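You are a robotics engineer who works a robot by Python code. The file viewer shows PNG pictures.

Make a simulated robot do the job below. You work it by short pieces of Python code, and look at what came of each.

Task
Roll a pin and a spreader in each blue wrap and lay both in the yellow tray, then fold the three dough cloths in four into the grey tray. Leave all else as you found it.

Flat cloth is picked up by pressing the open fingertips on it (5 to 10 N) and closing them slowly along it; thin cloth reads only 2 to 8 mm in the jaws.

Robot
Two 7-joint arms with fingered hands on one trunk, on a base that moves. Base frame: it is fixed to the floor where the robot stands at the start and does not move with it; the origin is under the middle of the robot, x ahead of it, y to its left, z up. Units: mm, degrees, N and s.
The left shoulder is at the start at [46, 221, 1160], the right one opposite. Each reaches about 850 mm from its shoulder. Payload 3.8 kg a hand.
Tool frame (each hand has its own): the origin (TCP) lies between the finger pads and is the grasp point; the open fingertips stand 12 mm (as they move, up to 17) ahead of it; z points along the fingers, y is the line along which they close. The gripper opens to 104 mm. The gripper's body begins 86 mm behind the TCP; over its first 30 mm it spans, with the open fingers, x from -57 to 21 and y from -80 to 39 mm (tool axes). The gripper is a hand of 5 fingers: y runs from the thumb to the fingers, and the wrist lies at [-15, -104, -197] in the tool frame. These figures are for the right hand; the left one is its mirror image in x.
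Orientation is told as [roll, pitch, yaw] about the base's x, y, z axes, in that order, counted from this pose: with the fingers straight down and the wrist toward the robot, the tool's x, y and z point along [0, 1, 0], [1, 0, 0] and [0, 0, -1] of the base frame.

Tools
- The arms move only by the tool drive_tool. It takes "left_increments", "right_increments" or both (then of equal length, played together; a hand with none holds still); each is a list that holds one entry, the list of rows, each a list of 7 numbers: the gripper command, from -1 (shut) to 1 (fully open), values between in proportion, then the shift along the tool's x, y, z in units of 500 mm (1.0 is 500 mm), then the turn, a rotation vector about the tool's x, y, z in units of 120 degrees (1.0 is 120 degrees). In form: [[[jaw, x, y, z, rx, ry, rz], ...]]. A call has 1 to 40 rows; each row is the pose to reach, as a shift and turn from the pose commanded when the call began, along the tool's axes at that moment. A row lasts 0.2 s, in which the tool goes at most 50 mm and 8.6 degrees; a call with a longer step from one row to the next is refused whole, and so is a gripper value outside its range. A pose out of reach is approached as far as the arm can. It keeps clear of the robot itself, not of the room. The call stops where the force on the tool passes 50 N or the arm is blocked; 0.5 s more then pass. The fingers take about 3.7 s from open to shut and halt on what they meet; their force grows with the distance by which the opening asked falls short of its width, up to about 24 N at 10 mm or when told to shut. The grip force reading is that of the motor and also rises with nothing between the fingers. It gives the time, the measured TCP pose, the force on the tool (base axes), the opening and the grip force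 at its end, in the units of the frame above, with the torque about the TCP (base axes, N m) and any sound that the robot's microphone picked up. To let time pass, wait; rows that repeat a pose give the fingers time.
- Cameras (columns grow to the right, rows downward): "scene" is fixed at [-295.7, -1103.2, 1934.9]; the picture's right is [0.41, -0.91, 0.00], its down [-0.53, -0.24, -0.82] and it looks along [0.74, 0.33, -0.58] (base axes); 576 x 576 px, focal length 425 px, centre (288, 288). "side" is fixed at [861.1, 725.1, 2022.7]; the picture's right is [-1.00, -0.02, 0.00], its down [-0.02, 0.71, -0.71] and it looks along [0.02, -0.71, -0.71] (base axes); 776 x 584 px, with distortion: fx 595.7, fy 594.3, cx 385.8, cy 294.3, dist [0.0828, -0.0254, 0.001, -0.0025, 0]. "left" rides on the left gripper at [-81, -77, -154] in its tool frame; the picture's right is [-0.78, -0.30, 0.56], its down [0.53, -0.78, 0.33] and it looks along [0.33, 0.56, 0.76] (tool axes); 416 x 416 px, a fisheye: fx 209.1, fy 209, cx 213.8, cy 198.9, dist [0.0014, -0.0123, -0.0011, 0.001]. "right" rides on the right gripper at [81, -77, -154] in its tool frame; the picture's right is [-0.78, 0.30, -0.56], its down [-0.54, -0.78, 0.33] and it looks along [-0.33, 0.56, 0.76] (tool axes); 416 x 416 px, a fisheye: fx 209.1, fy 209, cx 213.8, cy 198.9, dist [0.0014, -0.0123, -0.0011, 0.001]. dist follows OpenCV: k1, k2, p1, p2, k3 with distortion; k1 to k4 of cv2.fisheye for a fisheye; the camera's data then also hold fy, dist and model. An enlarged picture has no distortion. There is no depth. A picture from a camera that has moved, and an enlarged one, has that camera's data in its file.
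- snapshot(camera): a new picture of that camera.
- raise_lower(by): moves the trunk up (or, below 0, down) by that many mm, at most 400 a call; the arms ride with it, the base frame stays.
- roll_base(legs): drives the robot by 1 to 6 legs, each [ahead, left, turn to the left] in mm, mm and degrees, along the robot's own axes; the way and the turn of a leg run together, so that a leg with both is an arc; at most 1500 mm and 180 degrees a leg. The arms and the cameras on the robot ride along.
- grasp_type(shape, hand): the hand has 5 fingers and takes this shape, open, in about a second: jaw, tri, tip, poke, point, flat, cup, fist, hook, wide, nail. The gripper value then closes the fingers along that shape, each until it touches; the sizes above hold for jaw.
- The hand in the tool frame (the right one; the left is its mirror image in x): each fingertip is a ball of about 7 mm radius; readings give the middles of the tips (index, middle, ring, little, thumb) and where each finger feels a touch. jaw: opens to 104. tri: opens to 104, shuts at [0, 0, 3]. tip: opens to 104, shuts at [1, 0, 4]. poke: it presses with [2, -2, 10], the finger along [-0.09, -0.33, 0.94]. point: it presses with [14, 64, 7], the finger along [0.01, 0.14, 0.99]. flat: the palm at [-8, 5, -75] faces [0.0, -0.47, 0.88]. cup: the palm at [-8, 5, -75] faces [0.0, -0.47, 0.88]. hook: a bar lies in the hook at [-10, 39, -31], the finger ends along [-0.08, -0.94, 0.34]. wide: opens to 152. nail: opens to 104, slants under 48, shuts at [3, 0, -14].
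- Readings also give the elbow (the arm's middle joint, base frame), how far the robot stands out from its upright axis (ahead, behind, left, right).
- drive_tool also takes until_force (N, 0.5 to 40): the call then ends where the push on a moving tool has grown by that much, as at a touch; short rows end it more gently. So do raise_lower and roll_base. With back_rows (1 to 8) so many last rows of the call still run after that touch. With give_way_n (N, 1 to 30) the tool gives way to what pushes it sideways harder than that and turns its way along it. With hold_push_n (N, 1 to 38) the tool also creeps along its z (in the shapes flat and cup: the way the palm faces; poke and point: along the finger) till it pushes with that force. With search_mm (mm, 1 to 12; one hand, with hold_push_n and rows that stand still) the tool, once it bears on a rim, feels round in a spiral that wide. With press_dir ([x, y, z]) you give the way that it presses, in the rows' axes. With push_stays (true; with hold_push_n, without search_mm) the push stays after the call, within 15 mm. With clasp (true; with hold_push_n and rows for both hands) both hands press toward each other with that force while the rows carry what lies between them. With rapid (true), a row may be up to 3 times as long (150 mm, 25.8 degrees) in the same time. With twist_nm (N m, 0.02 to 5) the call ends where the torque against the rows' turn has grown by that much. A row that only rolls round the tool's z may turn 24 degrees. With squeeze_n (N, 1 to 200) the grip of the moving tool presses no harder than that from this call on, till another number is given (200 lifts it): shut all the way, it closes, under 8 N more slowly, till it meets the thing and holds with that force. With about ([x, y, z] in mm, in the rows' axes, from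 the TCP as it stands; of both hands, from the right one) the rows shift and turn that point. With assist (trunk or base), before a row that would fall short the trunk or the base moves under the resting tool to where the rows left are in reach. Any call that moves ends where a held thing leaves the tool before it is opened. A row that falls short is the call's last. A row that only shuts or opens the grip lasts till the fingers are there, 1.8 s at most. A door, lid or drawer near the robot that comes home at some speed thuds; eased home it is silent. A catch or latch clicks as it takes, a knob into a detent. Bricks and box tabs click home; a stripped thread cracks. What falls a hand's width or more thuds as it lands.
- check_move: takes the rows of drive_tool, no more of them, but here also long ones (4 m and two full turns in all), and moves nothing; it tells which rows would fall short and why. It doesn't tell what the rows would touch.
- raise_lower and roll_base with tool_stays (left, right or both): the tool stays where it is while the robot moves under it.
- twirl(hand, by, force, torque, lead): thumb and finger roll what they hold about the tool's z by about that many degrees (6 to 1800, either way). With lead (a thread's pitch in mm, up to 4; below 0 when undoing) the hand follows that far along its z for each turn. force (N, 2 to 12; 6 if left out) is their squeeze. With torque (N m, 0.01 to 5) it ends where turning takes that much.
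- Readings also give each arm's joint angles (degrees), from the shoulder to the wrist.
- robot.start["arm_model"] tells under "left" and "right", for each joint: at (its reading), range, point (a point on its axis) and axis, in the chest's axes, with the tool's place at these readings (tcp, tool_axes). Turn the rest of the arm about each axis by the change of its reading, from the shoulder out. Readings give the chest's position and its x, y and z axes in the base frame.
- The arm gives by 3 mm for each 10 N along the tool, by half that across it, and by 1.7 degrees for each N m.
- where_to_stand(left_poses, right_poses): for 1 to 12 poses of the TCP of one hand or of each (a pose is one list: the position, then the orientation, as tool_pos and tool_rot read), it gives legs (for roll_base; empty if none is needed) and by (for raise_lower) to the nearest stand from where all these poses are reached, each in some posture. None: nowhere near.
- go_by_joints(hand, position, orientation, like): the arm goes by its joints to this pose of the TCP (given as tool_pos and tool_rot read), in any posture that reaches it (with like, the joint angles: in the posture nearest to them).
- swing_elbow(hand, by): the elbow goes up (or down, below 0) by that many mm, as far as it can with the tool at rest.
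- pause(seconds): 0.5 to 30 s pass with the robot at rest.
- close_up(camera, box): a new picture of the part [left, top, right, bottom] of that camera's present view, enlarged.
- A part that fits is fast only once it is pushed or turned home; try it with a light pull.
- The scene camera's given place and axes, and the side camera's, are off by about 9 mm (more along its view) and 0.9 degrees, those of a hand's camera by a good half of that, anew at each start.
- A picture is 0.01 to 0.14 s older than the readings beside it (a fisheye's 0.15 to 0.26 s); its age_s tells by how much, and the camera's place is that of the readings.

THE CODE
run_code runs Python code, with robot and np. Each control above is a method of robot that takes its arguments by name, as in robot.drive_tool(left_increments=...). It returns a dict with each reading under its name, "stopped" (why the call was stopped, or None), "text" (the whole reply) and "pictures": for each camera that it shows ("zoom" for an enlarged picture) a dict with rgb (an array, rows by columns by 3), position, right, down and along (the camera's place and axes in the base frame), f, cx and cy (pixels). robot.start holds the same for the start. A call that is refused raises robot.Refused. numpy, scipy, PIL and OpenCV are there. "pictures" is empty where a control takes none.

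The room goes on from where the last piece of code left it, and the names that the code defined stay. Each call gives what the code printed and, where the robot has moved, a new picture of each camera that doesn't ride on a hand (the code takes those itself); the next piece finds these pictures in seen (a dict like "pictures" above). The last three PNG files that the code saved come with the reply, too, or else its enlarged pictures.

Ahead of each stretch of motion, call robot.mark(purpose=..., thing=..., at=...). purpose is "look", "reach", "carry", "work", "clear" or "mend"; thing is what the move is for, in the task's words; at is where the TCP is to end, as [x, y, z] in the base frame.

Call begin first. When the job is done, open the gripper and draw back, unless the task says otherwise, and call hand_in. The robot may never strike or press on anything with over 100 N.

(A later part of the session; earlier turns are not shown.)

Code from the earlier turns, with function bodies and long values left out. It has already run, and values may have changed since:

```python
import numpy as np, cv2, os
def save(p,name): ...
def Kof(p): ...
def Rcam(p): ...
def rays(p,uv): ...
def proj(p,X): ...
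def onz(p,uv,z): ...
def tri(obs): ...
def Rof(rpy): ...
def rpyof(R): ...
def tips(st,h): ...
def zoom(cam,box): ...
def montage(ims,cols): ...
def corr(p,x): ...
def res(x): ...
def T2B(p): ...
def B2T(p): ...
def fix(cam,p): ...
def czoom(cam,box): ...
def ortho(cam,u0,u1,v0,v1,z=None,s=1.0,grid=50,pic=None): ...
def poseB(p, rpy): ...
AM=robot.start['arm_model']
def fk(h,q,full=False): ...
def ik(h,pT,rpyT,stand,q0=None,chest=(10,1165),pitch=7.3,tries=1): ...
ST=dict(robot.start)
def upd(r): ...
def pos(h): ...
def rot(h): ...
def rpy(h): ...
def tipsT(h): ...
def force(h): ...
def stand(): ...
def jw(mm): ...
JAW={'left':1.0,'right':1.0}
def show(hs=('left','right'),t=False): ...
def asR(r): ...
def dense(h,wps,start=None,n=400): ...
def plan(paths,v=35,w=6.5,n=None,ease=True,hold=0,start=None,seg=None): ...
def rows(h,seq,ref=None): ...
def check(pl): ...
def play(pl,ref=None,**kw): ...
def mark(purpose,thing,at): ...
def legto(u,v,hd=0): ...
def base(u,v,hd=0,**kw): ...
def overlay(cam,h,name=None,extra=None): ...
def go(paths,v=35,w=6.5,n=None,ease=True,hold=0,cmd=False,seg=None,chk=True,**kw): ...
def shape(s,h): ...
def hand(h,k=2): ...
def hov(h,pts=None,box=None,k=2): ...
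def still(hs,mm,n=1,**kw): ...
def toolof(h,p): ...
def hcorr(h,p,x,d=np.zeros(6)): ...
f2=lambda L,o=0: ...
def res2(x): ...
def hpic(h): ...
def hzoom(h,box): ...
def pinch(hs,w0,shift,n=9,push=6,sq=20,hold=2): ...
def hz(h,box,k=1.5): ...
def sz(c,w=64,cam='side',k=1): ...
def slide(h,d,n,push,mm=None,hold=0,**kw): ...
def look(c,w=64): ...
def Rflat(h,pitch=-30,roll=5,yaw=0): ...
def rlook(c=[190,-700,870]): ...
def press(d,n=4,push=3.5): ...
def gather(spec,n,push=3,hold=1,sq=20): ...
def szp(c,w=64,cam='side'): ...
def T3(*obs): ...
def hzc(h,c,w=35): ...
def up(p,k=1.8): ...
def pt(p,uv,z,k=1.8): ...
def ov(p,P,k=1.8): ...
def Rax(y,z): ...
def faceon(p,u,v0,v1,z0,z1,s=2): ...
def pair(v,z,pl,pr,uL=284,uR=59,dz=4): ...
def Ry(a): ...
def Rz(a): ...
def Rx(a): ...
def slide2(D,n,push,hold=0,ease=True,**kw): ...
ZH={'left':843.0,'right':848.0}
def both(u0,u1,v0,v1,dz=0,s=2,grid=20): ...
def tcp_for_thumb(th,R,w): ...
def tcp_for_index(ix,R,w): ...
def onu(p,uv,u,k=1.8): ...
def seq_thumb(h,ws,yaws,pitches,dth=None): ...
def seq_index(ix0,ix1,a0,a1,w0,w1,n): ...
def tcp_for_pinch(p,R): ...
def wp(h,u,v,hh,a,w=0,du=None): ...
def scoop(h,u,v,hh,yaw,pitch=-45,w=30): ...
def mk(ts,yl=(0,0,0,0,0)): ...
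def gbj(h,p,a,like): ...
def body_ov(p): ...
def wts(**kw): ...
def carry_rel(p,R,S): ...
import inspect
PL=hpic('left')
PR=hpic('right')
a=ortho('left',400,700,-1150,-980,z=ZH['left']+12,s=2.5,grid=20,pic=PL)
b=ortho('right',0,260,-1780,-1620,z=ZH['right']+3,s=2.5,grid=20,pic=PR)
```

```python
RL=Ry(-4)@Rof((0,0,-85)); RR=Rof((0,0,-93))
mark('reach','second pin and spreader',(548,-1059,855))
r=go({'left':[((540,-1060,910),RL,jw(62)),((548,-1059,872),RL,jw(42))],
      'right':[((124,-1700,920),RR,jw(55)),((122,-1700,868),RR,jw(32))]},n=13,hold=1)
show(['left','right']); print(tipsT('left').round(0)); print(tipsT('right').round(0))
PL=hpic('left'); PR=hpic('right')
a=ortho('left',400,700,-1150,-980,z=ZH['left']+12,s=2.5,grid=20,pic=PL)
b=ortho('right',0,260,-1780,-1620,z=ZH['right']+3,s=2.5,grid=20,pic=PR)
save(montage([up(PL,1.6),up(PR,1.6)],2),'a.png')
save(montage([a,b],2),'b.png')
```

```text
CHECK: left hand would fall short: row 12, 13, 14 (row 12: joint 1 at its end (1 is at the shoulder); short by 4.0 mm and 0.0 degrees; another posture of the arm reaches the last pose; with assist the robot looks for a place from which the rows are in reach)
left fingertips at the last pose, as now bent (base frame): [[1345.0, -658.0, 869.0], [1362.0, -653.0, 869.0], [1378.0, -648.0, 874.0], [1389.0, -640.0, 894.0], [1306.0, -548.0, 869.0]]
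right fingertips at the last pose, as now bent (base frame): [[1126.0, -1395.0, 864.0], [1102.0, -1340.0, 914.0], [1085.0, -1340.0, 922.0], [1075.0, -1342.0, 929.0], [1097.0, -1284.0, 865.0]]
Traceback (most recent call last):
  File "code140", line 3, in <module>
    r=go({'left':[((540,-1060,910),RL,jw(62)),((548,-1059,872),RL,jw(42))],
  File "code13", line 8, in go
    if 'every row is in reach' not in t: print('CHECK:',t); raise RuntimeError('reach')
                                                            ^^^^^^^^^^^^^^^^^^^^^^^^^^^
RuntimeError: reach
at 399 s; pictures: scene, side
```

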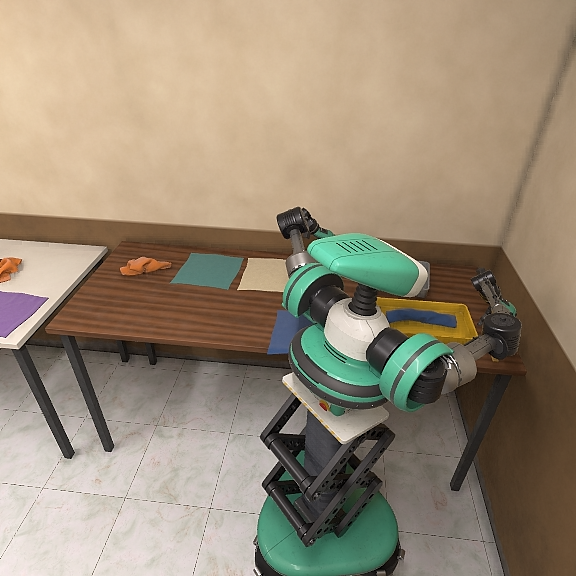

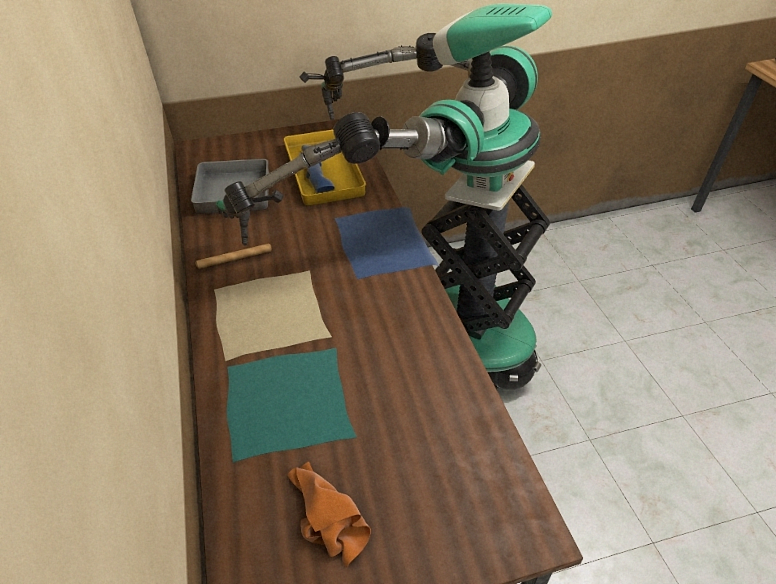

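```python
print(AM['left']['range'])
S=stand(); print(S, ST.get('chest') if isinstance(ST,dict) else None)
print([k for k in ST.keys()])
np.random.seed(0)
sols=[]
for k in range(30):
    rg=np.array(AM['left']['range']); q0=np.random.uniform(rg[:,0]+5,rg[:,1]-5)
    e,q,el=ik('left',(548,-1059,853),RL,S,q0)
    if e<1: sols.append((q,el))
for q,el in sols: print(q,el)
for like in ([58,48,-48,100,70,-70,0],):
    print(ik('left',(548,-1059,853),RL,S,np.array(like,float)))
    print(ik('left',(147,-1027,862),(0,14,0),(-360,-1027,0),np.array(like,float)))
print(ik('left',(147,-1027,862),(0,14,0),(-360,-1027,0),np.array([-34,123,-18,57,22,60,72],float)))
```

```text
[[-66.0, 170.0], [-23.0, 147.0], [-147.0, 147.0], [2.0, 144.0], [-164.0, 164.0], [-115.0, 115.0], [-172.0, 172.0]]
[ -256.78 -1127.73   -47.16] None
['stopped', 'text', 'time_s', 'left_tool_pos', 'left_tool_rot', 'left_wrist_force', 'left_ft_torque', 'left_width', 'left_finger_force', 'left_shape', 'left_fingertips', 'left_joint angles', 'left_elbow', 'right_tool_pos', 'right_tool_rot', 'right_wrist_force', 'right_ft_torque', 'right_width', 'right_finger_force', 'right_shape', 'right_fingertips', 'right_joint angles', 'right_elbow', 'trunk travel left (down, up)', 'robot x, y, heading', 'stands out', 'chest position', 'chest axes', 'pictures', 'arm_model', 'left_mean force', 'right_mean force', "left joints allow a turn about the tool's z of", "right joints allow a turn about the tool's z of", 'right_touch', 'stopped in row 4 (right hand)', 'left_touch', 'stopped in row 5 (left hand)', 'stopped in row 6 (right hand)', 'stopped in row 3 (left hand)', 'stopped in row 8 (left hand)', 'stopped in row 6 (left hand)', 'stops so far', 'stopped in row 4 (left hand)', 'stopped in row 14 (left hand)', 'stopped in row 3 (right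 hand)', 'stopped in row 7 (right hand)']
[ 59.  63. -34.  30. -79.  76.  95.] [ 213. -939. 1087.]
[ 81.  68. -90.  30. -41.  68.  90.] [ 219. -935. 1120.]
[ 74.  36.  75.  30. 161.  93.  76.] [  221. -1030.  1081.]
[ 54.  52.   9.  30.  62. -86. -87.] [ 211. -964. 1062.]
[  84.   36.   98.   30.  -48.  -89. -110.] [  226. -1037.  1106.]
[ 62.  41.  45.  30.  19. -93. -95.] [  215. -1003.  1060.]
[102.  44. 144.  30.  75.  75.  67.] [  232. -1013.  1151.]
[ 79.  68. -88.  30. -43.  68.  90.] [ 219. -935. 1119.]
[ 67.  66. -57.  30. -62.  72.  93.] [ 216. -934. 1102.]
[  93.   38.  120.   30.  -76.  -82. -113.] [  231. -1032.  1131.]
[ 56.  60. -20.  30.  89. -79. -85.] [ 212. -944. 1078.]
[ 74.  36.  75.  30. 161.  93.  76.] [  221. -1030.  1081.]
[ 87.  36. 104.  30. 124.  87.  69.] [  228. -1037.  1113.]
[ 55.  59. -17.  30.  87. -79. -85.] [ 212. -945. 1077.]
[ 56.  48.  23.  30.  46. -89. -89.] [ 212. -979. 1058.]
[ 55.  50.  17.  30.  53. -88. -88.] [ 211. -972. 1059.]
[102.  44. 144.  30.  75.  75.  67.] [  232. -1013.  1151.]
[ 100.   64. -140.   30.   -6.   65.   82.] [ 225. -949. 1145.]
[ 82.  68. -94.  30. -39.  68.  90.] [ 219. -935. 1122.]
(np.float64(0.0), array([ 57.,  61., -26.,  30.,  94., -78., -85.]), array([ 213., -941., 1082.]))
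(np.float64(0.0), array([ 61.,  19., -61.,  96.,  36., -95.,  59.]), array([ -72., -738., 1003.]))
(np.float64(68.7), array([-63., 144.,  56., 113.,  68., -47.,  87.]), array([ -69., -654., 1229.]))
at 399 s; pictures: none, as the robot has not moved
```

```python
for tilt,u in [(-8,546),(-10,546),(-12,546),(-8,540),(-10,540),(-12,540)]:
    R=Ry(tilt)@Rof((0,0,-85))
    pl=plan({'left':[((u-8,-1060,910),R,jw(62)),((u,-1059,872),R,jw(42)),((u,-1059,850),R,jw(42))]},n=16)
    print(tilt,u,check(pl).split('\n')[0][:200])
print(ST['chest position'],ST['chest axes'],ST['stands out'],ST['trunk travel left (down, up)'])
```

```text
-8 546 every row is in reach
-10 546 every row is in reach
-12 546 every row is in reach
-8 540 every row is in reach
-10 540 every row is in reach
-12 540 every row is in reach
[585.3, -912.1, 1165.5] [[0.8604, -0.4939, -0.1255], [0.4979, 0.8672, 0.0004], [0.1086, -0.0629, 0.9921]] [730.0, 370.0, 740.0, 340.0] [-238.0, 218.0]
at 401 s; pictures: scene, side
```

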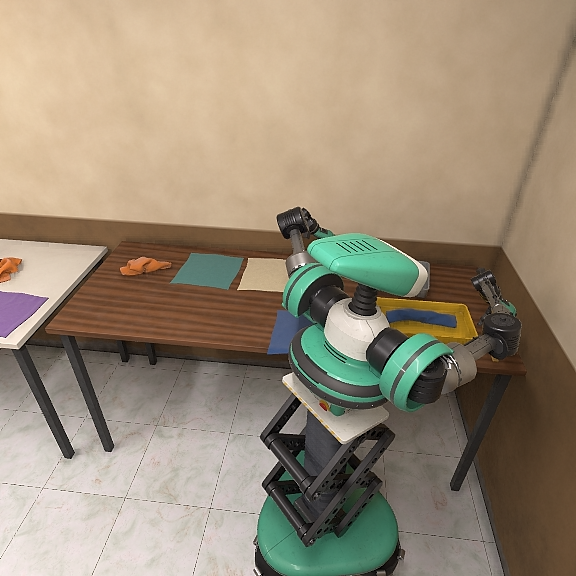

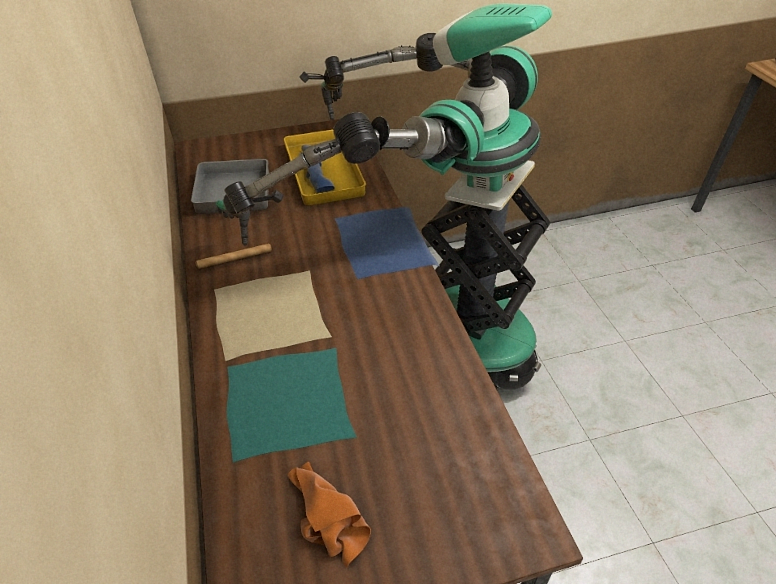

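```python
RL=Ry(-8)@Rof((0,0,-85))
mark('reach','second pin and spreader',(547,-1059,855))
r=go({'left':[((539,-1060,910),RL,jw(62)),((547,-1059,872),RL,jw(42))],
      'right':[((124,-1700,920),RR,jw(55)),((122,-1700,868),RR,jw(32))]},n=13,hold=1)
show(['left','right']); print(tipsT('left').round(0)); print(tipsT('right').round(0))
PL=hpic('left'); PR=hpic('right')
a=ortho('left',400,700,-1150,-980,z=ZH['left']+12,s=2.5,grid=20,pic=PL)
b=ortho('right',0,260,-1780,-1620,z=ZH['right']+3,s=2.5,grid=20,pic=PR)
save(montage([up(PL,1.6),up(PR,1.6)],2),'a.png')
save(montage([a,b],2),'b.png')
save(sz((550,-1060,860),64),'c.png')
```

```text
t 404.7 stopped None stand [ -256.8 -1127.8   -47.1]
  left [  547.7 -1058.3   870.8] [  8.1  -0.5 -85. ] F [-0.2 -0.4  0.4] w 0.0 gf 3.4 elb [ 222. -960. 1197.] q [-59, 123, -4, 42, 26, 59, 70]
  right [  123.3 -1700.    867.5] [  0.2   0.1 -93.1] F [-0.1 -0.2  0.2] w 0.0 gf 0.0 elb [ -205. -1543.  1134.] q [93, 10, -102, 53, 56, -79, 97]
   left joints allow a turn about the tool's z of: [0.0, -170.0] | right joints allow a turn about the tool's z of: [20.0, -110.0] | stops so far: 2, the hardest at 69 N
[[  542. -1063.   866.]
 [  559. -1061.   870.]
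 [  576. -1059.   874.]
 [  589. -1061.   889.]
 [  548. -1052.   868.]]
[[  127. -1705.   882.]
 [  114. -1696.   915.]
 [   98. -1692.   922.]
 [   88. -1691.   929.]
 [  127. -1690.   883.]]
at 405 s; pictures: scene, side, a.png, b.png, c.png
```

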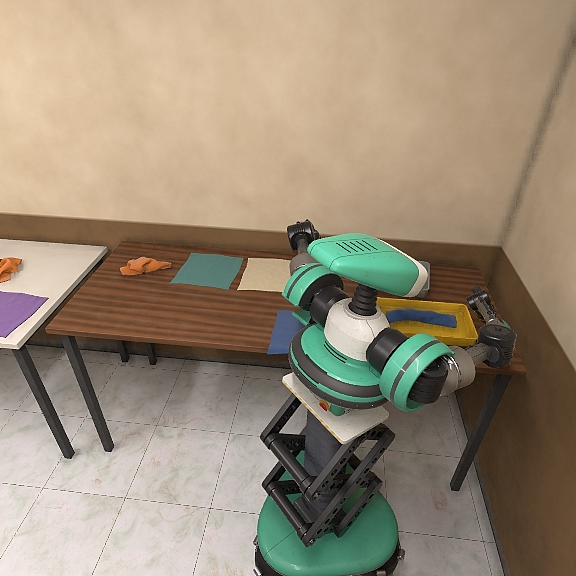

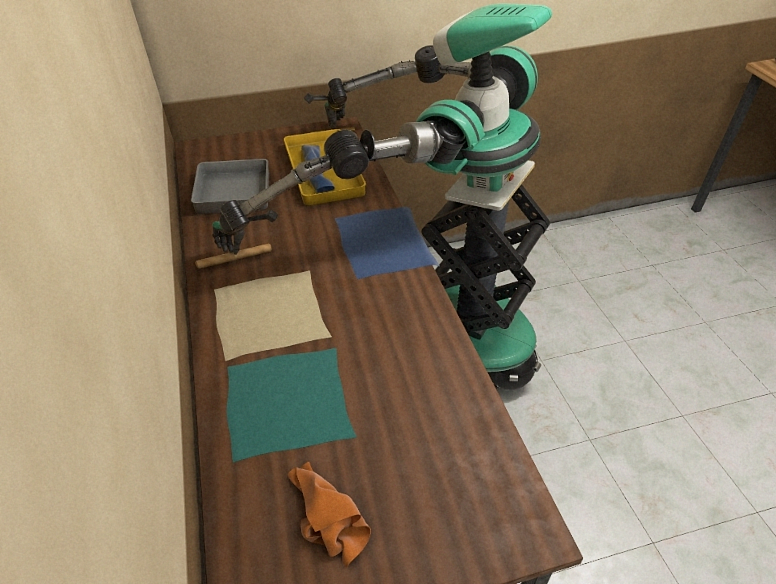

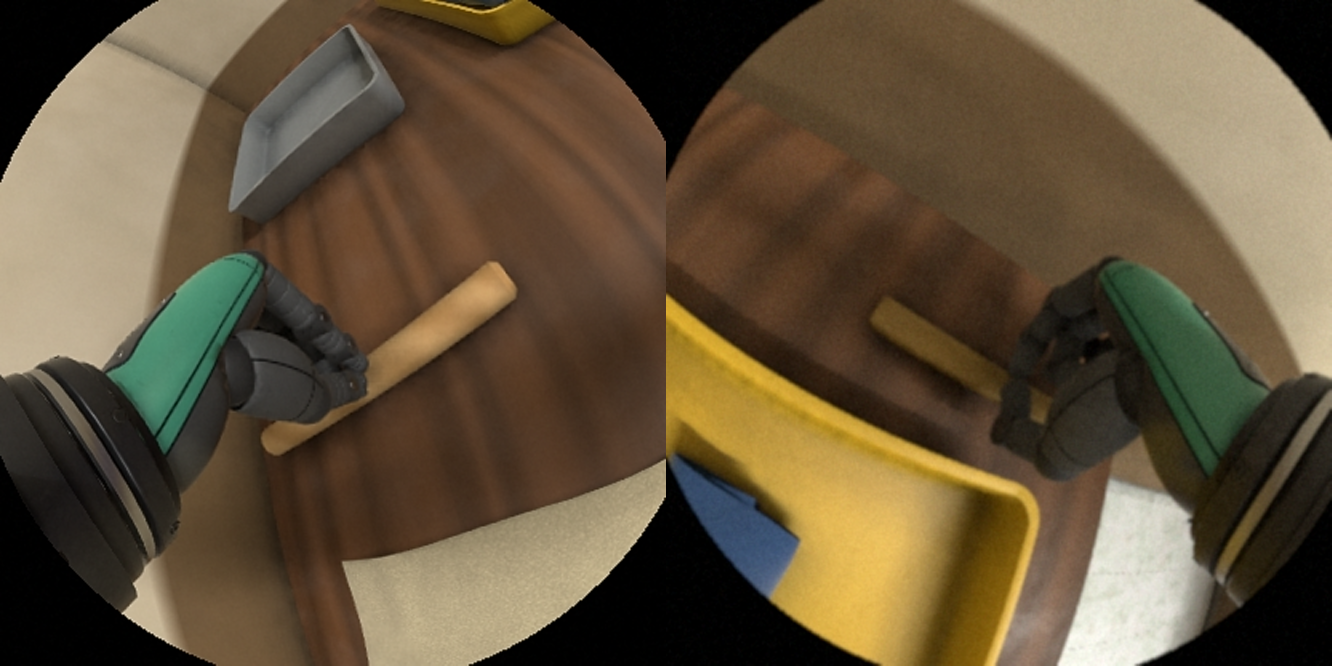

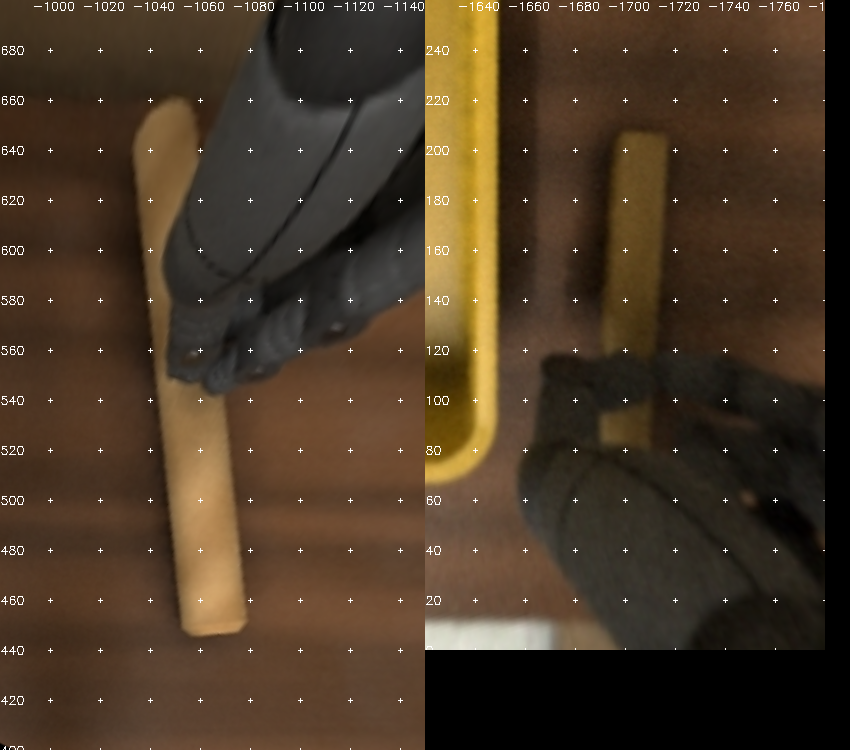

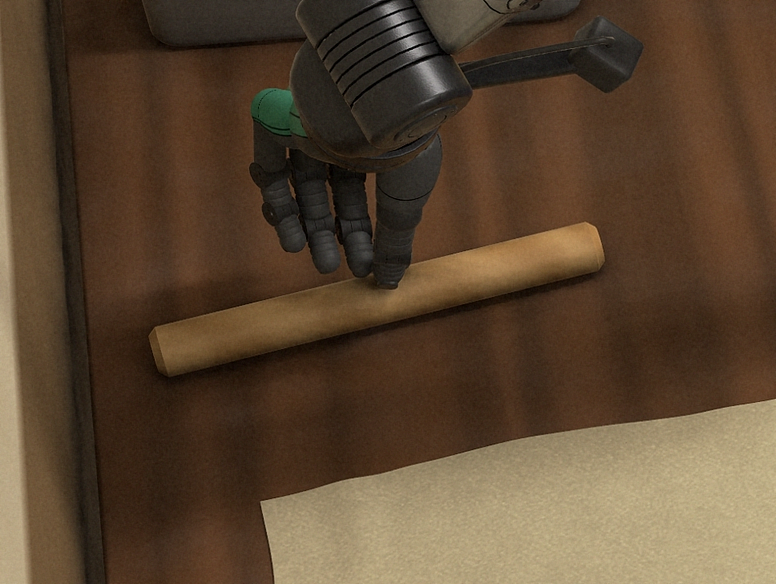

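```python
mark('mend','second pin and spreader',(548,-1057,855))
r=upd(robot.drive_tool(left_increments=[[[jw(44),0,0,0,0,0,0]]],right_increments=[[[jw(32),0,0,0,0,0,0]]])); JAW['left']=jw(44); JAW['right']=jw(32)
show(['left','right']); print(tipsT('left').round(0)); print(tipsT('right').round(0))
PL=hpic('left'); PR=hpic('right')
a=ortho('left',400,700,-1150,-980,z=ZH['left']+9,s=2.5,grid=20,pic=PL)
b=ortho('right',0,260,-1780,-1620,z=ZH['right']+3,s=2.5,grid=20,pic=PR)
save(montage([up(hzc('left',(548,-1057,855),50),1.5),up(hzc('right',(122,-1700,855),50),1.5)],2),'a.png')
save(montage([a,b],2),'b.png')
```

```text
t 405.9 stopped None stand [ -256.8 -1127.8   -47.1]
  left [  547.7 -1058.2   870.7] [  8.1  -0.5 -85. ] F [-0.2 -0.4  0.3] w 42.2 gf 0.1 elb [ 222. -960. 1197.] q [-59, 123, -4, 42, 26, 59, 70]
  right [  123.3 -1700.1   867.5] [  0.2   0.1 -93.1] F [ 0.2 -0.4  0.2] w 32.1 gf 0.1 elb [ -205. -1543.  1134.] q [93, 10, -102, 53, 56, -79, 97]
   left_mean force: [-0.23, -0.43, 0.32] | right_mean force: [0.2, -0.23, 0.19] | left joints allow a turn about the tool's z of: [0.0, -170.0] | right joints allow a turn about the tool's z of: [20.0, -110.0] | stops so far: 2, the hardest at 69 N
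[[  545. -1088.   867.]
 [  561. -1086.   869.]
 [  578. -1084.   874.]
 [  591. -1087.   889.]
 [  546. -1028.   868.]]
[[  124. -1723.   882.]
 [  115. -1697.   914.]
 [   98. -1693.   922.]
 [   88. -1691.   929.]
 [  126. -1676.   883.]]
at 406 s; pictures: scene, side, a.png, b.png
```

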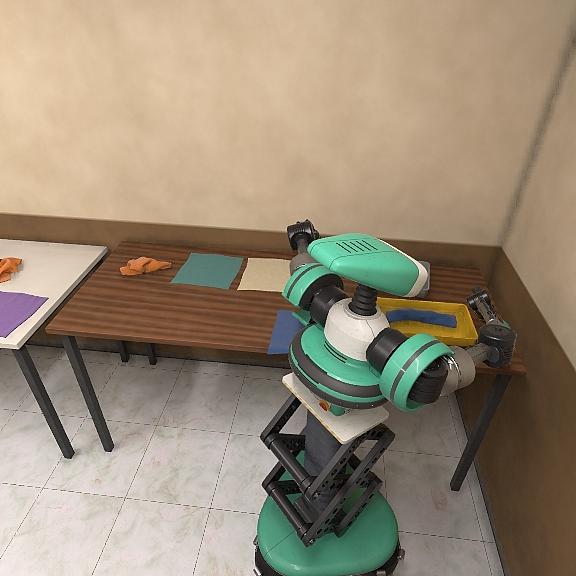

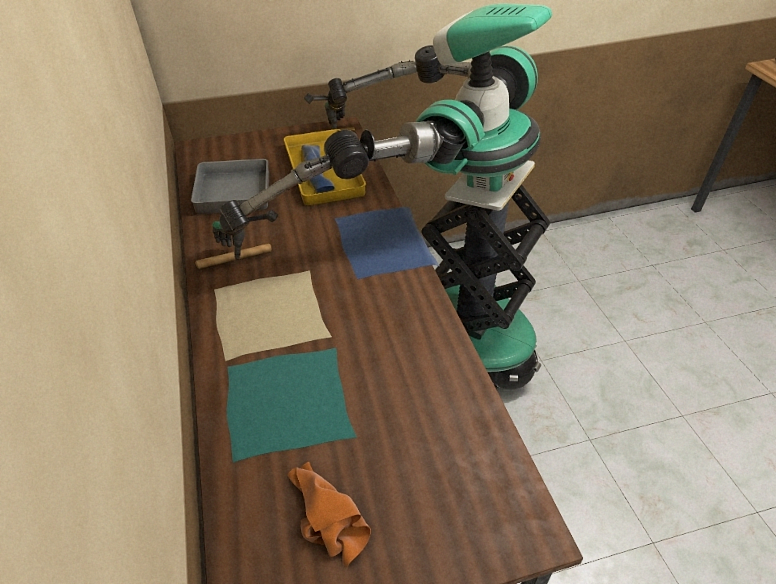

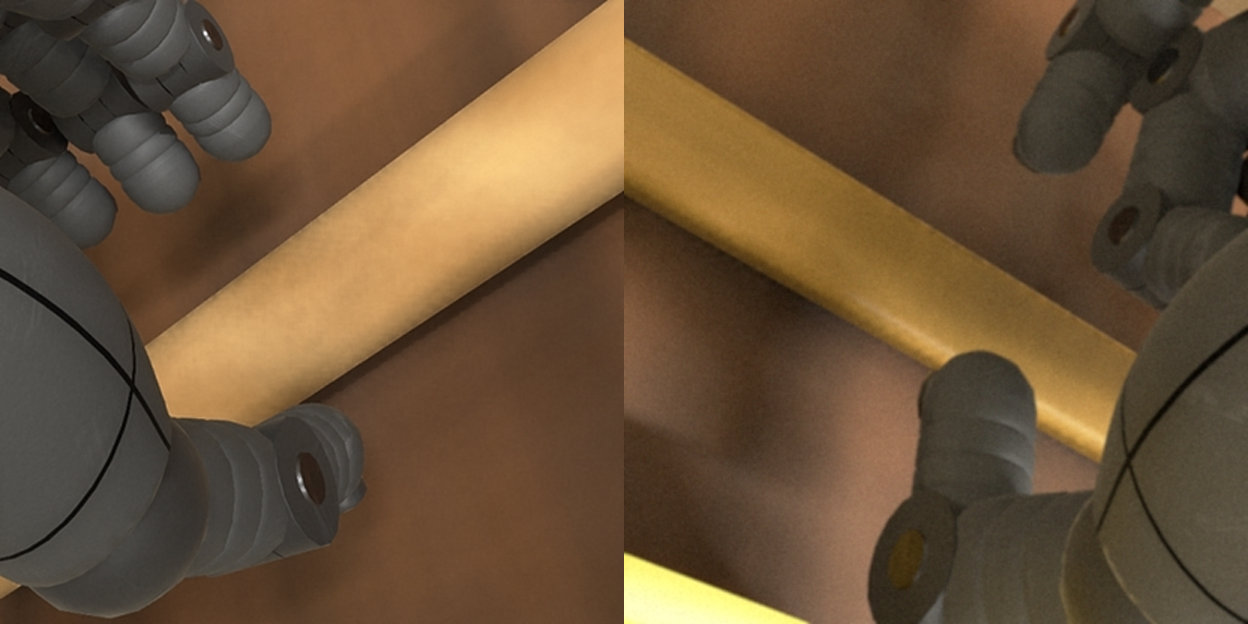

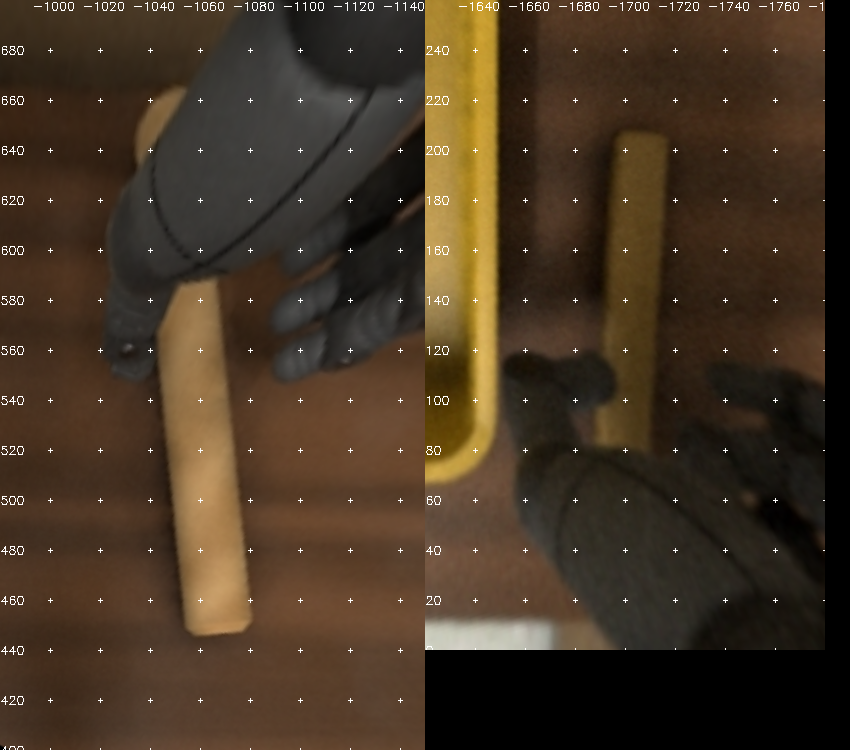

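```python
mark('reach','second pin and spreader',(549,-1058,850))
r=go({'left':[((549,-1058,857),RL,44)],'right':[((121,-1702,850),RR,32)]},n=4)
show(['left','right'])
r=press(['left','right'],4,2.5)
show(['left','right']); print(tipsT('left').round(0)); print(tipsT('right').round(0))
save(montage([up(hzc('left',(548,-1057,850),50),1.3),up(hzc('right',(122,-1700,850),50),1.3)],2),'a.png')
```

```text
t 407.7 stopped None stand [ -256.8 -1127.8   -47.1]
  left [  549.3 -1059.2   857.7] [  8.   -1.  -84.9] F [-0.1  0.1  0. ] w 42.2 gf 0.0 elb [ 224. -964. 1184.] q [-64, 123, -1, 40, 28, 59, 69]
  right [  120.9 -1701.8   849.9] [ -0.3   0.  -93.1] F [ 0.2 -0.6  0.3] w 32.1 gf 0.0 elb [ -202. -1540.  1128.] q [92, 9, -104, 51, 57, -78, 97]
   left joints allow a turn about the tool's z of: [0.0, -170.0] | right joints allow a turn about the tool's z of: [20.0, -110.0] | stops so far: 2, the hardest at 69 N
t 409.0 stopped None stand [ -256.8 -1127.8   -47.1]
  left [  549.  -1059.3   854.5] [  8.   -0.9 -84.9] F [-0.5 -0.3  0.2] w 42.2 gf 0.1 elb [ 225. -964. 1182.] q [-65, 123, 0, 39, 28, 59, 69]
  right [  120.4 -1701.7   846.3] [ -0.3   0.  -93.2] F [ 0.3 -0.5  0.3] w 32.1 gf 0.0 elb [ -202. -1540.  1126.] q [92, 9, -104, 51, 57, -77, 98]
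   left_mean force: [-0.05, -0.2, 0.16] | right_mean force: [0.35, -0.34, 0.3] | left joints allow a turn about the tool's z of: [0.0, -170.0] | right joints allow a turn about the tool's z of: [20.0, -110.0] | stops so far: 2, the hardest at 69 N
[[  547. -1089.   851.]
 [  563. -1087.   853.]
 [  580. -1085.   858.]
 [  593. -1088.   873.]
 [  547. -1030.   852.]]
[[  121. -1725.   860.]
 [  112. -1698.   893.]
 [   96. -1694.   901.]
 [   85. -1692.   908.]
 [  124. -1678.   861.]]
at 409 s; pictures: scene, side, a.png
```

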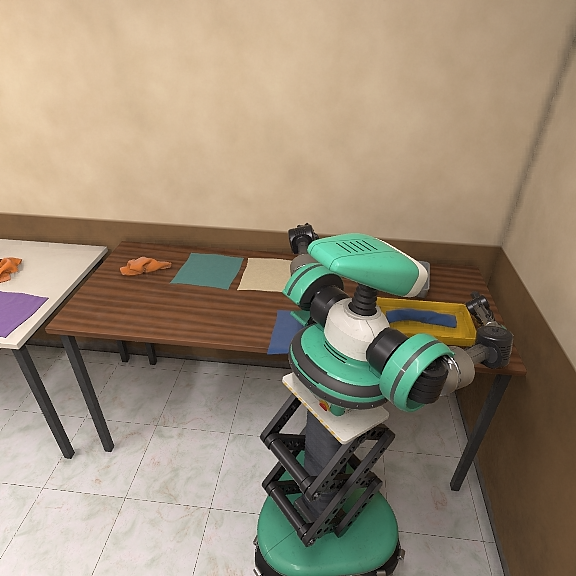

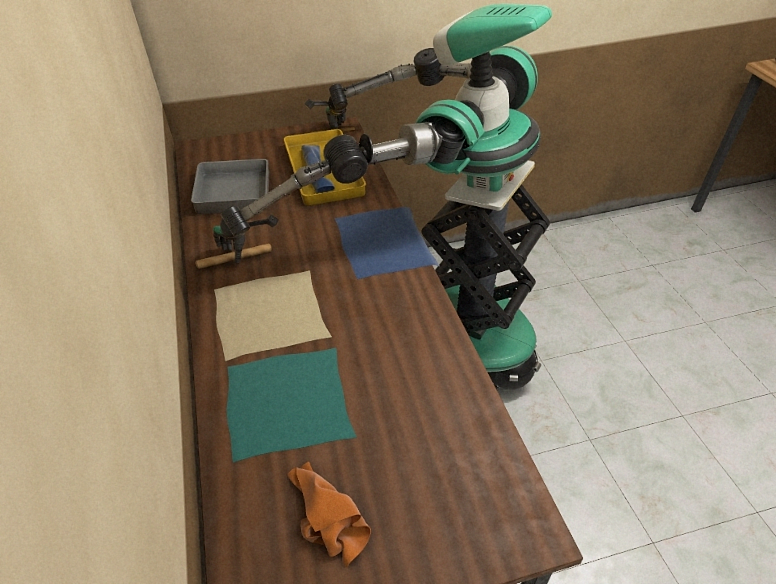

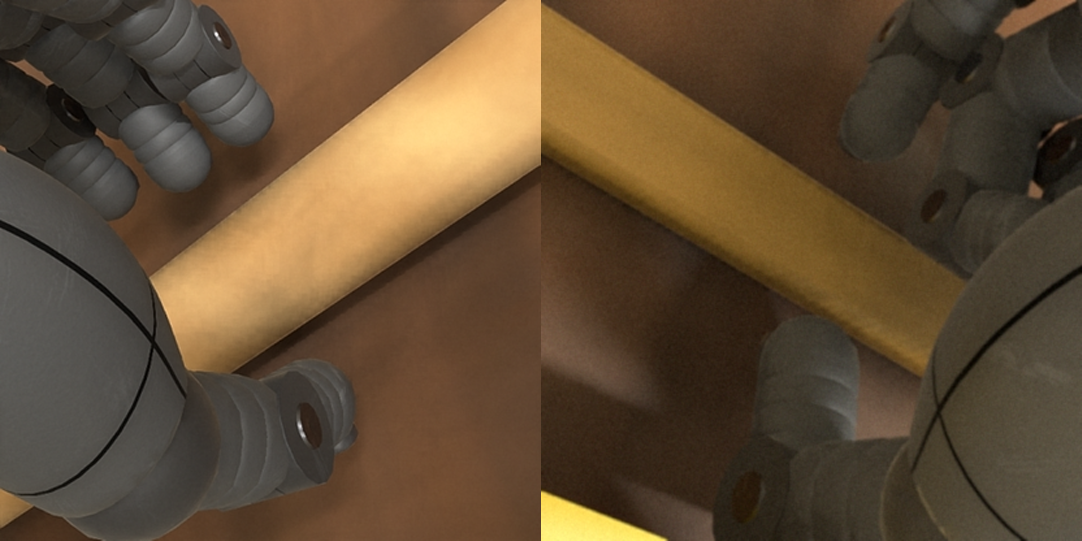

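```python
RL=Ry(-9.5)@Rof((0,0,-85))
r=go({'left':[((549,-1059,843),RL,44)],'right':[((120.5,-1702,838),RR,32)]},n=5,ease=False,until_force=1.5)
show(['left','right']); print(tipsT('left').round(0)); print(tipsT('right').round(0)); print(r['text'][:600])
```

```text
t 410.4 stopped stopped in row 4 (right hand): the force on the tool changed by as much as was asked; the commanded pose now lies on the row's line, as far along as the tool got stand [ -256.8 -1127.8   -47.1]
  left [  549.6 -1059.2   849.3] [  8.6  -0.9 -85.5] F [0.1 0.1 0.2] w 42.2 gf 0.0 elb [ 225. -965. 1177.] q [-66, 123, 1, 39, 28, 59, 68]
  right [  120.4 -1701.7   844. ] [ -0.3   0.  -93.1] F [ 0.4 -0.2  0.8] w 32.1 gf 0.0 elb [ -201. -1539.  1124.] q [92, 9, -104, 51, 57, -77, 98]
   right_touch: [[5.2, 19.8, -6.8], -, -, -, -] | left joints allow a turn about the tool's z of: [0.0, -160.0] | right joints allow a turn about the tool's z of: [20.0, -110.0] | stops so far: 2, the hardest at 69 N | stopped in row 4 (right hand): the force on the tool changed by as much as was asked; the commanded pose now lies on the row's line, as far along as the tool got
[[  547. -1089.   846.]
 [  563. -1087.   848.]
 [  580. -1085.   853.]
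 [  593. -1088.   868.]
 [  548. -1029.   846.]]
[[  122. -1725.   858.]
 [  112. -1698.   891.]
 [   96. -1694.   899.]
 [   85. -1692.   906.]
 [  124. -1678.   859.]]
time_s: 410.4
left_tool_pos: [1330.3, -602.9, 849.3]
left_tool_rot: [8.6, -0.9, -68.3]
left_wrist_force: [0.1, 0.1, 0.2]
left_ft_torque: [-0.02, 0.03, -0.03]
left_width: 42.2
left_finger_force: 0.0
left_shape: jaw
left_fingertips: [[-5.4, 29.0, 3.1], [10.8, 28.8, 3.6], [28.6, 28.4, 0.6], [43.2, 32.3, -12.3], [0.8, -29.8, 2.6]]
left_joint angles: [-66.4, 123.2, 0.7, 38.8, 28.5, 59.0, 67.9]
left_elbow: [991.9, -608.9, 1177.0]
right_tool_pos: [1109.7, -1343.4, 844.0]
right_tool_rot: [-0.3, 0.0, -75.9]
right_wrist_force: [0.5, -0.1, 0.8]
right_ft_torque: [0.02, 0.03, 0.0]
right_width: 32.1
right_f
at 410 s; pictures: scene, side
```

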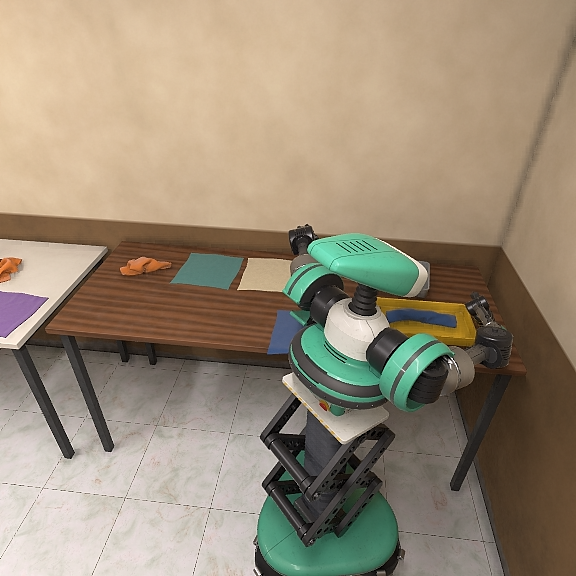

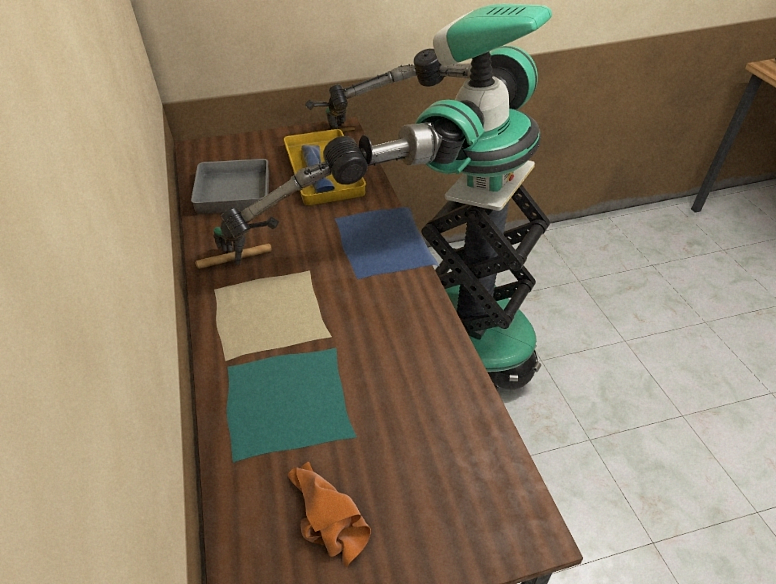

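```python
RL=Ry(-10.5)@Rof((0,0,-85))
r=go({'left':[((549,-1059,841),RL,44)]},n=4,ease=False,until_force=1.5)
show(['left']); print(tipsT('left').round(0))
```

```text
t 411.6 stopped stopped in row 4 (left hand): the force on the tool changed by as much as was asked; the commanded pose now lies on the row's line, as far along as the tool got stand [ -256.8 -1127.8   -47.1]
  left [  548.8 -1059.6   846. ] [  9.8  -0.7 -85. ] F [ 0.2 -0.3  0.8] w 43.6 gf 0.1 elb [ 224. -962. 1184.] q [-64, 123, 0, 42, 28, 56, 67]
   left_touch: [-, -, -, -, [-3.0, -33.7, 12.5]] | right_touch: [[6.3, 20.0, -7.0], -, -, -, -] | left joints allow a turn about the tool's z of: [0.0, -160.0] | stops so far: 2, the hardest at 69 N | stopped in row 4 (left hand): the force on the tool changed by as much as was asked; the commanded pose now lies on the row's line, as far along as the tool got
[[  547. -1089.   842.]
 [  563. -1087.   845.]
 [  579. -1085.   851.]
 [  592. -1088.   866.]
 [  547. -1030.   843.]]
at 412 s; pictures: scene, side
```

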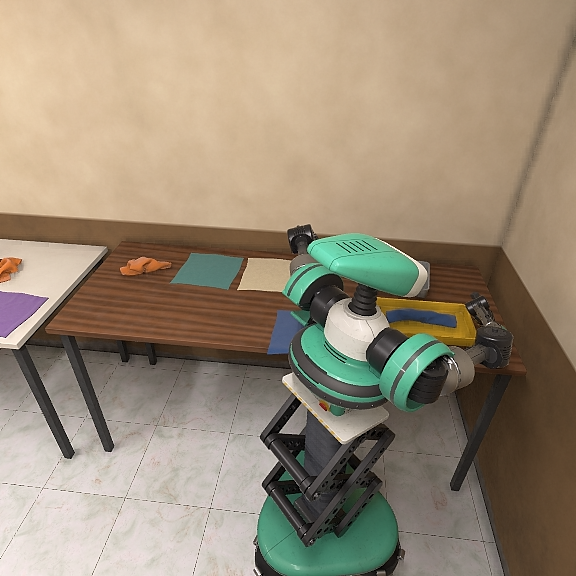

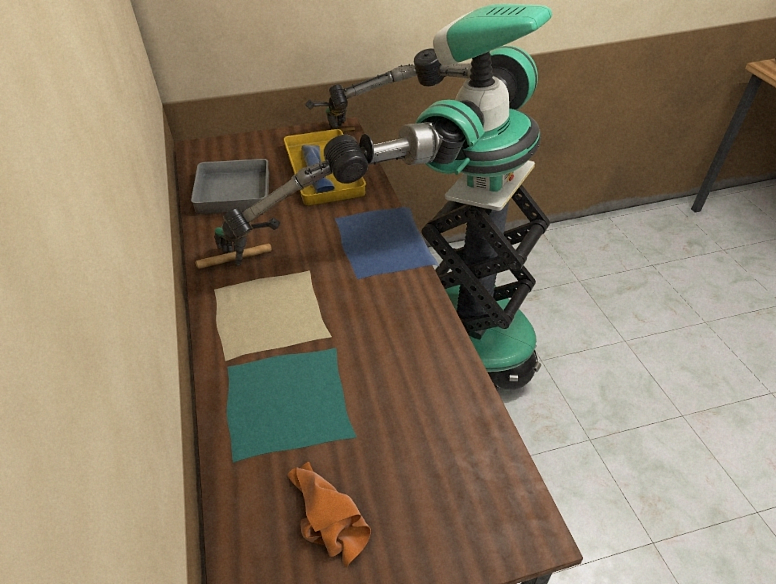

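```python
mark('carry','second pin and spreader',(530,-1060,900))
still('left',0,2,squeeze_n=10); show(['left'])
still('right',0,3,squeeze_n=5,hold_push_n=3); show(['right'])
pL=pos('left'); pR=pos('right')
r=go({'left':[(pL+[-3,0,32],None,0)],'right':[(pR+[0,0,32],None,0)]},n=5)
show(['left','right']); print(tipsT('left').round(0))
save(montage([up(hzc('left',(548,-1057,880),70),1.3),up(hzc('right',(122,-1700,880),70),1.3)],2),'a.png')
save(sz((550,-1060,880),64),'c.png')
```

```text
t 413.7 stopped None stand [ -256.8 -1127.8   -47.1]
  left [  548.9 -1059.2   846.2] [  9.8  -0.7 -85.1] F [ 0.4 -0.   1.6] w 16.5 gf 9.9 elb [ 224. -961. 1184.] q [-64, 123, 0, 42, 28, 56, 67]
   left_mean force: [0.06, 0.02, 1.52] | left_touch: [[-7.2, 11.3, 4.9], [11.4, 10.3, 4.0], [27.4, 8.3, 0.8], -, [0.1, -14.5, 3.2]] | right_mean force: [0.47, -0.59, 1.56] | right_touch: [[6.3, 18.6, -5.8], -, -, -, -] | left joints allow a turn about the tool's z of: [0.0, -160.0] | stops so far: 2, the hardest at 69 N
t 415.7 stopped None stand [ -256.8 -1127.8   -47.1]
  right [  120.2 -1701.8   844.1] [ -0.2  -0.1 -93.1] F [-0.2 -0.2  3.5] w 15.0 gf 4.8 elb [ -202. -1539.  1124.] q [92, 9, -104, 51, 57, -77, 98]
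   left_mean force: [0.94, -0.18, 1.89] | left_touch: [[-7.9, 11.0, 6.6], [10.9, 8.5, 3.6], [27.0, 7.9, 0.0], -, [-0.7, -15.2, 2.5]] | right_mean force: [-0.06, -0.12, 3.24] | right_touch: [[1.7, 10.6, -10.2], -, -, -, [1.8, -10.9, -12.6]] | right joints allow a turn about the tool's z of: [20.0, -110.0] | stops so far: 2, the hardest at 69 N
t 417.7 stopped None stand [ -256.8 -1127.8   -47.1]
  left [  546.3 -1058.1   877.3] [ 10.2  -0.9 -85.1] F [-0.1 -0.1 -0.7] w 15.2 gf 9.7 elb [ 218. -950. 1212.] q [-53, 122, -6, 48, 24, 55, 68]
  right [  120.4 -1702.2   874.5] [ -0.3   0.  -93.1] F [-0.1 -0.4 -0.2] w 14.3 gf 5.5 elb [ -207. -1545.  1138.] q [94, 11, -102, 54, 57, -80, 96]
   left_touch: [[-5.6, 9.9, 2.7], [10.5, 8.9, 4.2], [27.0, 7.2, 2.1], -, [-0.3, -15.4, 1.7]] | right_touch: [[1.9, 9.7, -11.0], -, -, -, [2.0, -11.0, -13.2]] | left joints allow a turn about the tool's z of: [10.0, -180.0] | right joints allow a turn about the tool's z of: [20.0, -120.0] | stops so far: 2, the hardest at 69 N
[[  542. -1073.   873.]
 [  559. -1071.   876.]
 [  574. -1069.   882.]
 [  587. -1063.   897.]
 [  545. -1039.   874.]]
at 418 s; pictures: scene, side, a.png, c.png
```

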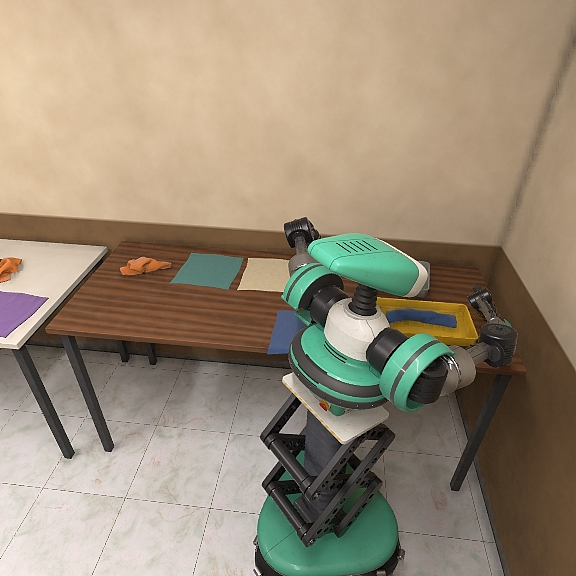

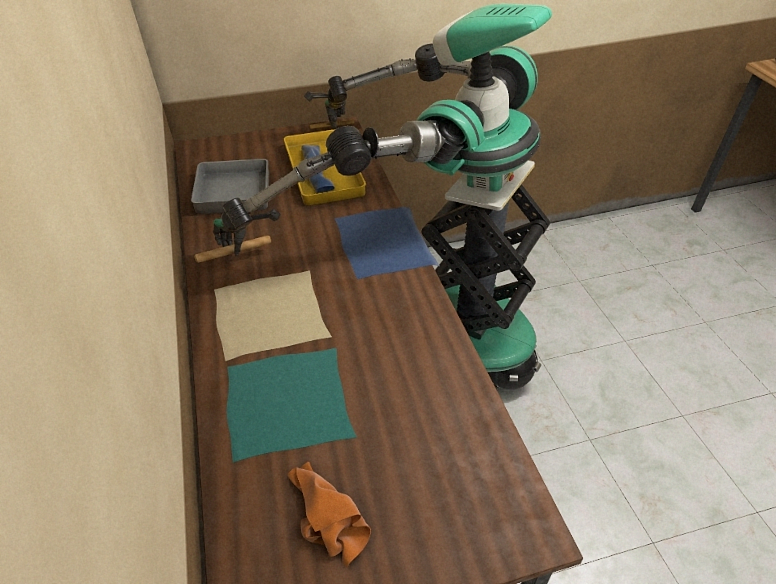

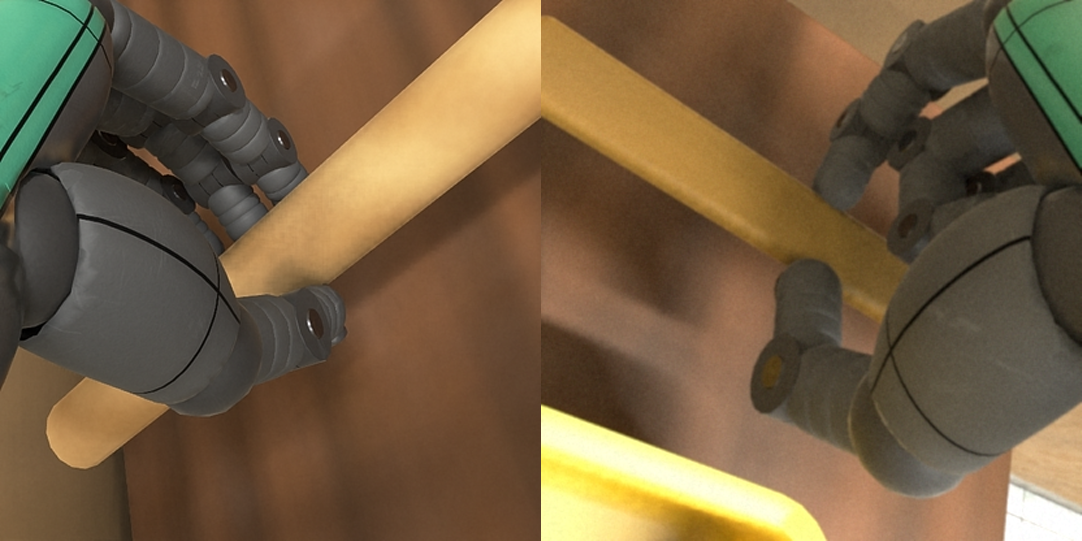

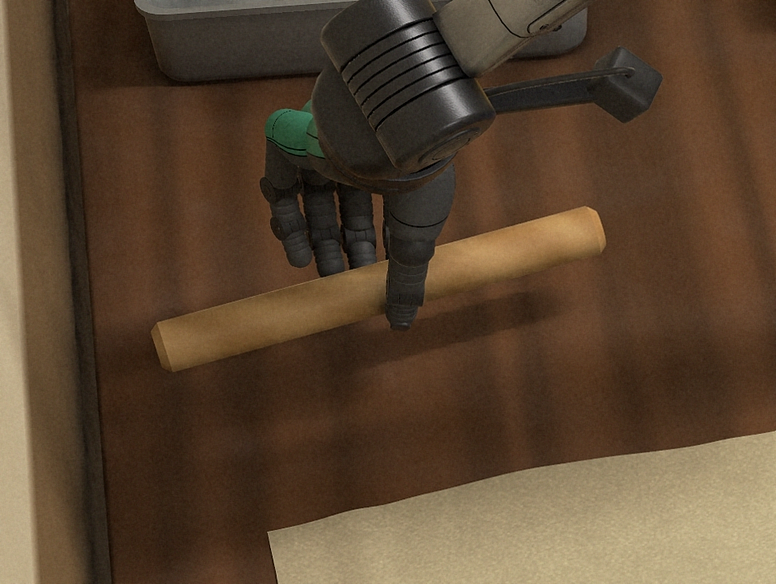

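```python
S2=(-360,-1027,0)
def fkT(h,q,S,chest=(10,1165),pitch=7.3):
    Rb=Rz(S[2]); Rc=Rb@Ry(pitch); pc=np.array([S[0],S[1],0])+Rb@np.array([chest[0],0,chest[1]])
    P,R=fk(h,np.array(q,float)); return pc+Rc@P, Rc@R
qn=np.array(ST['left_joint angles'])
print(fkT('left',qn,stand())[0].round(0),pos('left').round(0))
def rel_to(p,R,S):  # pose now -> where it is when the base stands at S
    s=stand(); M=Rz(S[2]-s[2]); return np.r_[S[:2],0]+M@(np.array(p,float)-np.r_[s[:2],0]), M@asR(R)
for pl_,a_ in [((480,-1060,1000),(0,0,-75)),((420,-1080,1010),(0,0,-70))]:
    e,q0,el=ik('left',pl_,a_,stand(),qn); print('start',e,q0,el)
    p2,R2=rel_to(pl_,a_,S2); print(p2.round(0))
    e,q1,el=ik('left',(149,-1000,970),(0,14,0),S2,np.array([58,30,-55,100,45,-85,50.])); print('end',e,q1,el)
    for f in np.linspace(0,1,11):
        P,R=fkT('left',q0+(q1-q0)*f,S2); print(P.round(0),'pin ends z',(P+110*R[:,0])[2].round(0),(P-110*R[:,0])[2].round(0),'zdir',R[:,2].round(2))
```

```text
[  549. -1060.   877.] [  546. -1058.   877.]
start 0.0 [-19. 138. -36.  73.  28.  57.  84.] [ 168. -951. 1333.]
[  92. -441. 1000.]
end 0.0 [  71.   21.  -55.  100.   46. -105.   58.] [ -51. -723. 1051.]
[  95. -443. 1002.] pin ends z 1002.0 1001.0 zdir [-0.    0.01 -1.  ]
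[  98. -394.  969.] pin ends z 976.0 962.0 zdir [ 0.18  0.03 -0.98]
[ 102. -368.  922.] pin ends z 927.0 917.0 zdir [ 0.28  0.05 -0.96]
[ 113. -375.  866.] pin ends z 863.0 869.0 zdir [ 0.31  0.04 -0.95]
[ 136. -418.  812.] pin ends z 799.0 825.0 zdir [ 0.29 -0.   -0.96]
[ 168. -495.  774.] pin ends z 754.0 795.0 zdir [ 0.23 -0.08 -0.97]
[ 200. -598.  764.] pin ends z 739.0 788.0 zdir [ 0.15 -0.18 -0.97]
[ 222. -715.  784.] pin ends z 759.0 810.0 zdir [ 0.03 -0.24 -0.97]
[ 223. -829.  833.] pin ends z 810.0 855.0 zdir [-0.09 -0.25 -0.96]
[ 198. -929.  899.] pin ends z 884.0 914.0 zdir [-0.19 -0.17 -0.97]
[  150. -1003.   972.] pin ends z 971.0 974.0 zdir [-0.24 -0.01 -0.97]
start 0.0 [ -3. 144. -41.  95.  25.  44.  89.] [ 120. -933. 1377.]
[  66. -499. 1010.]
end 0.0 [  71.   21.  -55.  100.   46. -105.   58.] [ -51. -723. 1051.]
[  65. -498. 1012.] pin ends z 1012.0 1012.0 zdir [ 0. -0. -1.]
[  89. -465.  984.] pin ends z 987.0 981.0 zdir [ 0.19 -0.01 -0.98]
[ 112. -448.  948.] pin ends z 948.0 948.0 zdir [ 0.3  -0.   -0.96]
[ 136. -455.  906.] pin ends z 899.0 914.0 zdir [ 0.34 -0.01 -0.94]
[ 164. -490.  866.] pin ends z 851.0 882.0 zdir [ 0.33 -0.04 -0.94]
[ 192. -552.  837.] pin ends z 815.0 859.0 zdir [ 0.28 -0.09 -0.96]
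[ 216. -637.  825.] pin ends z 800.0 850.0 zdir [ 0.19 -0.16 -0.97]
[ 229. -736.  836.] pin ends z 811.0 861.0 zdir [ 0.08 -0.21 -0.97]
[ 223. -837.  868.] pin ends z 846.0 889.0 zdir [-0.05 -0.22 -0.98]
[ 197. -929.  916.] pin ends z 902.0 929.0 zdir [-0.16 -0.15 -0.97]
[  150. -1003.   972.] pin ends z 971.0 974.0 zdir [-0.24 -0.01 -0.97]
at 418 s; pictures: none, as the robot has not moved
```

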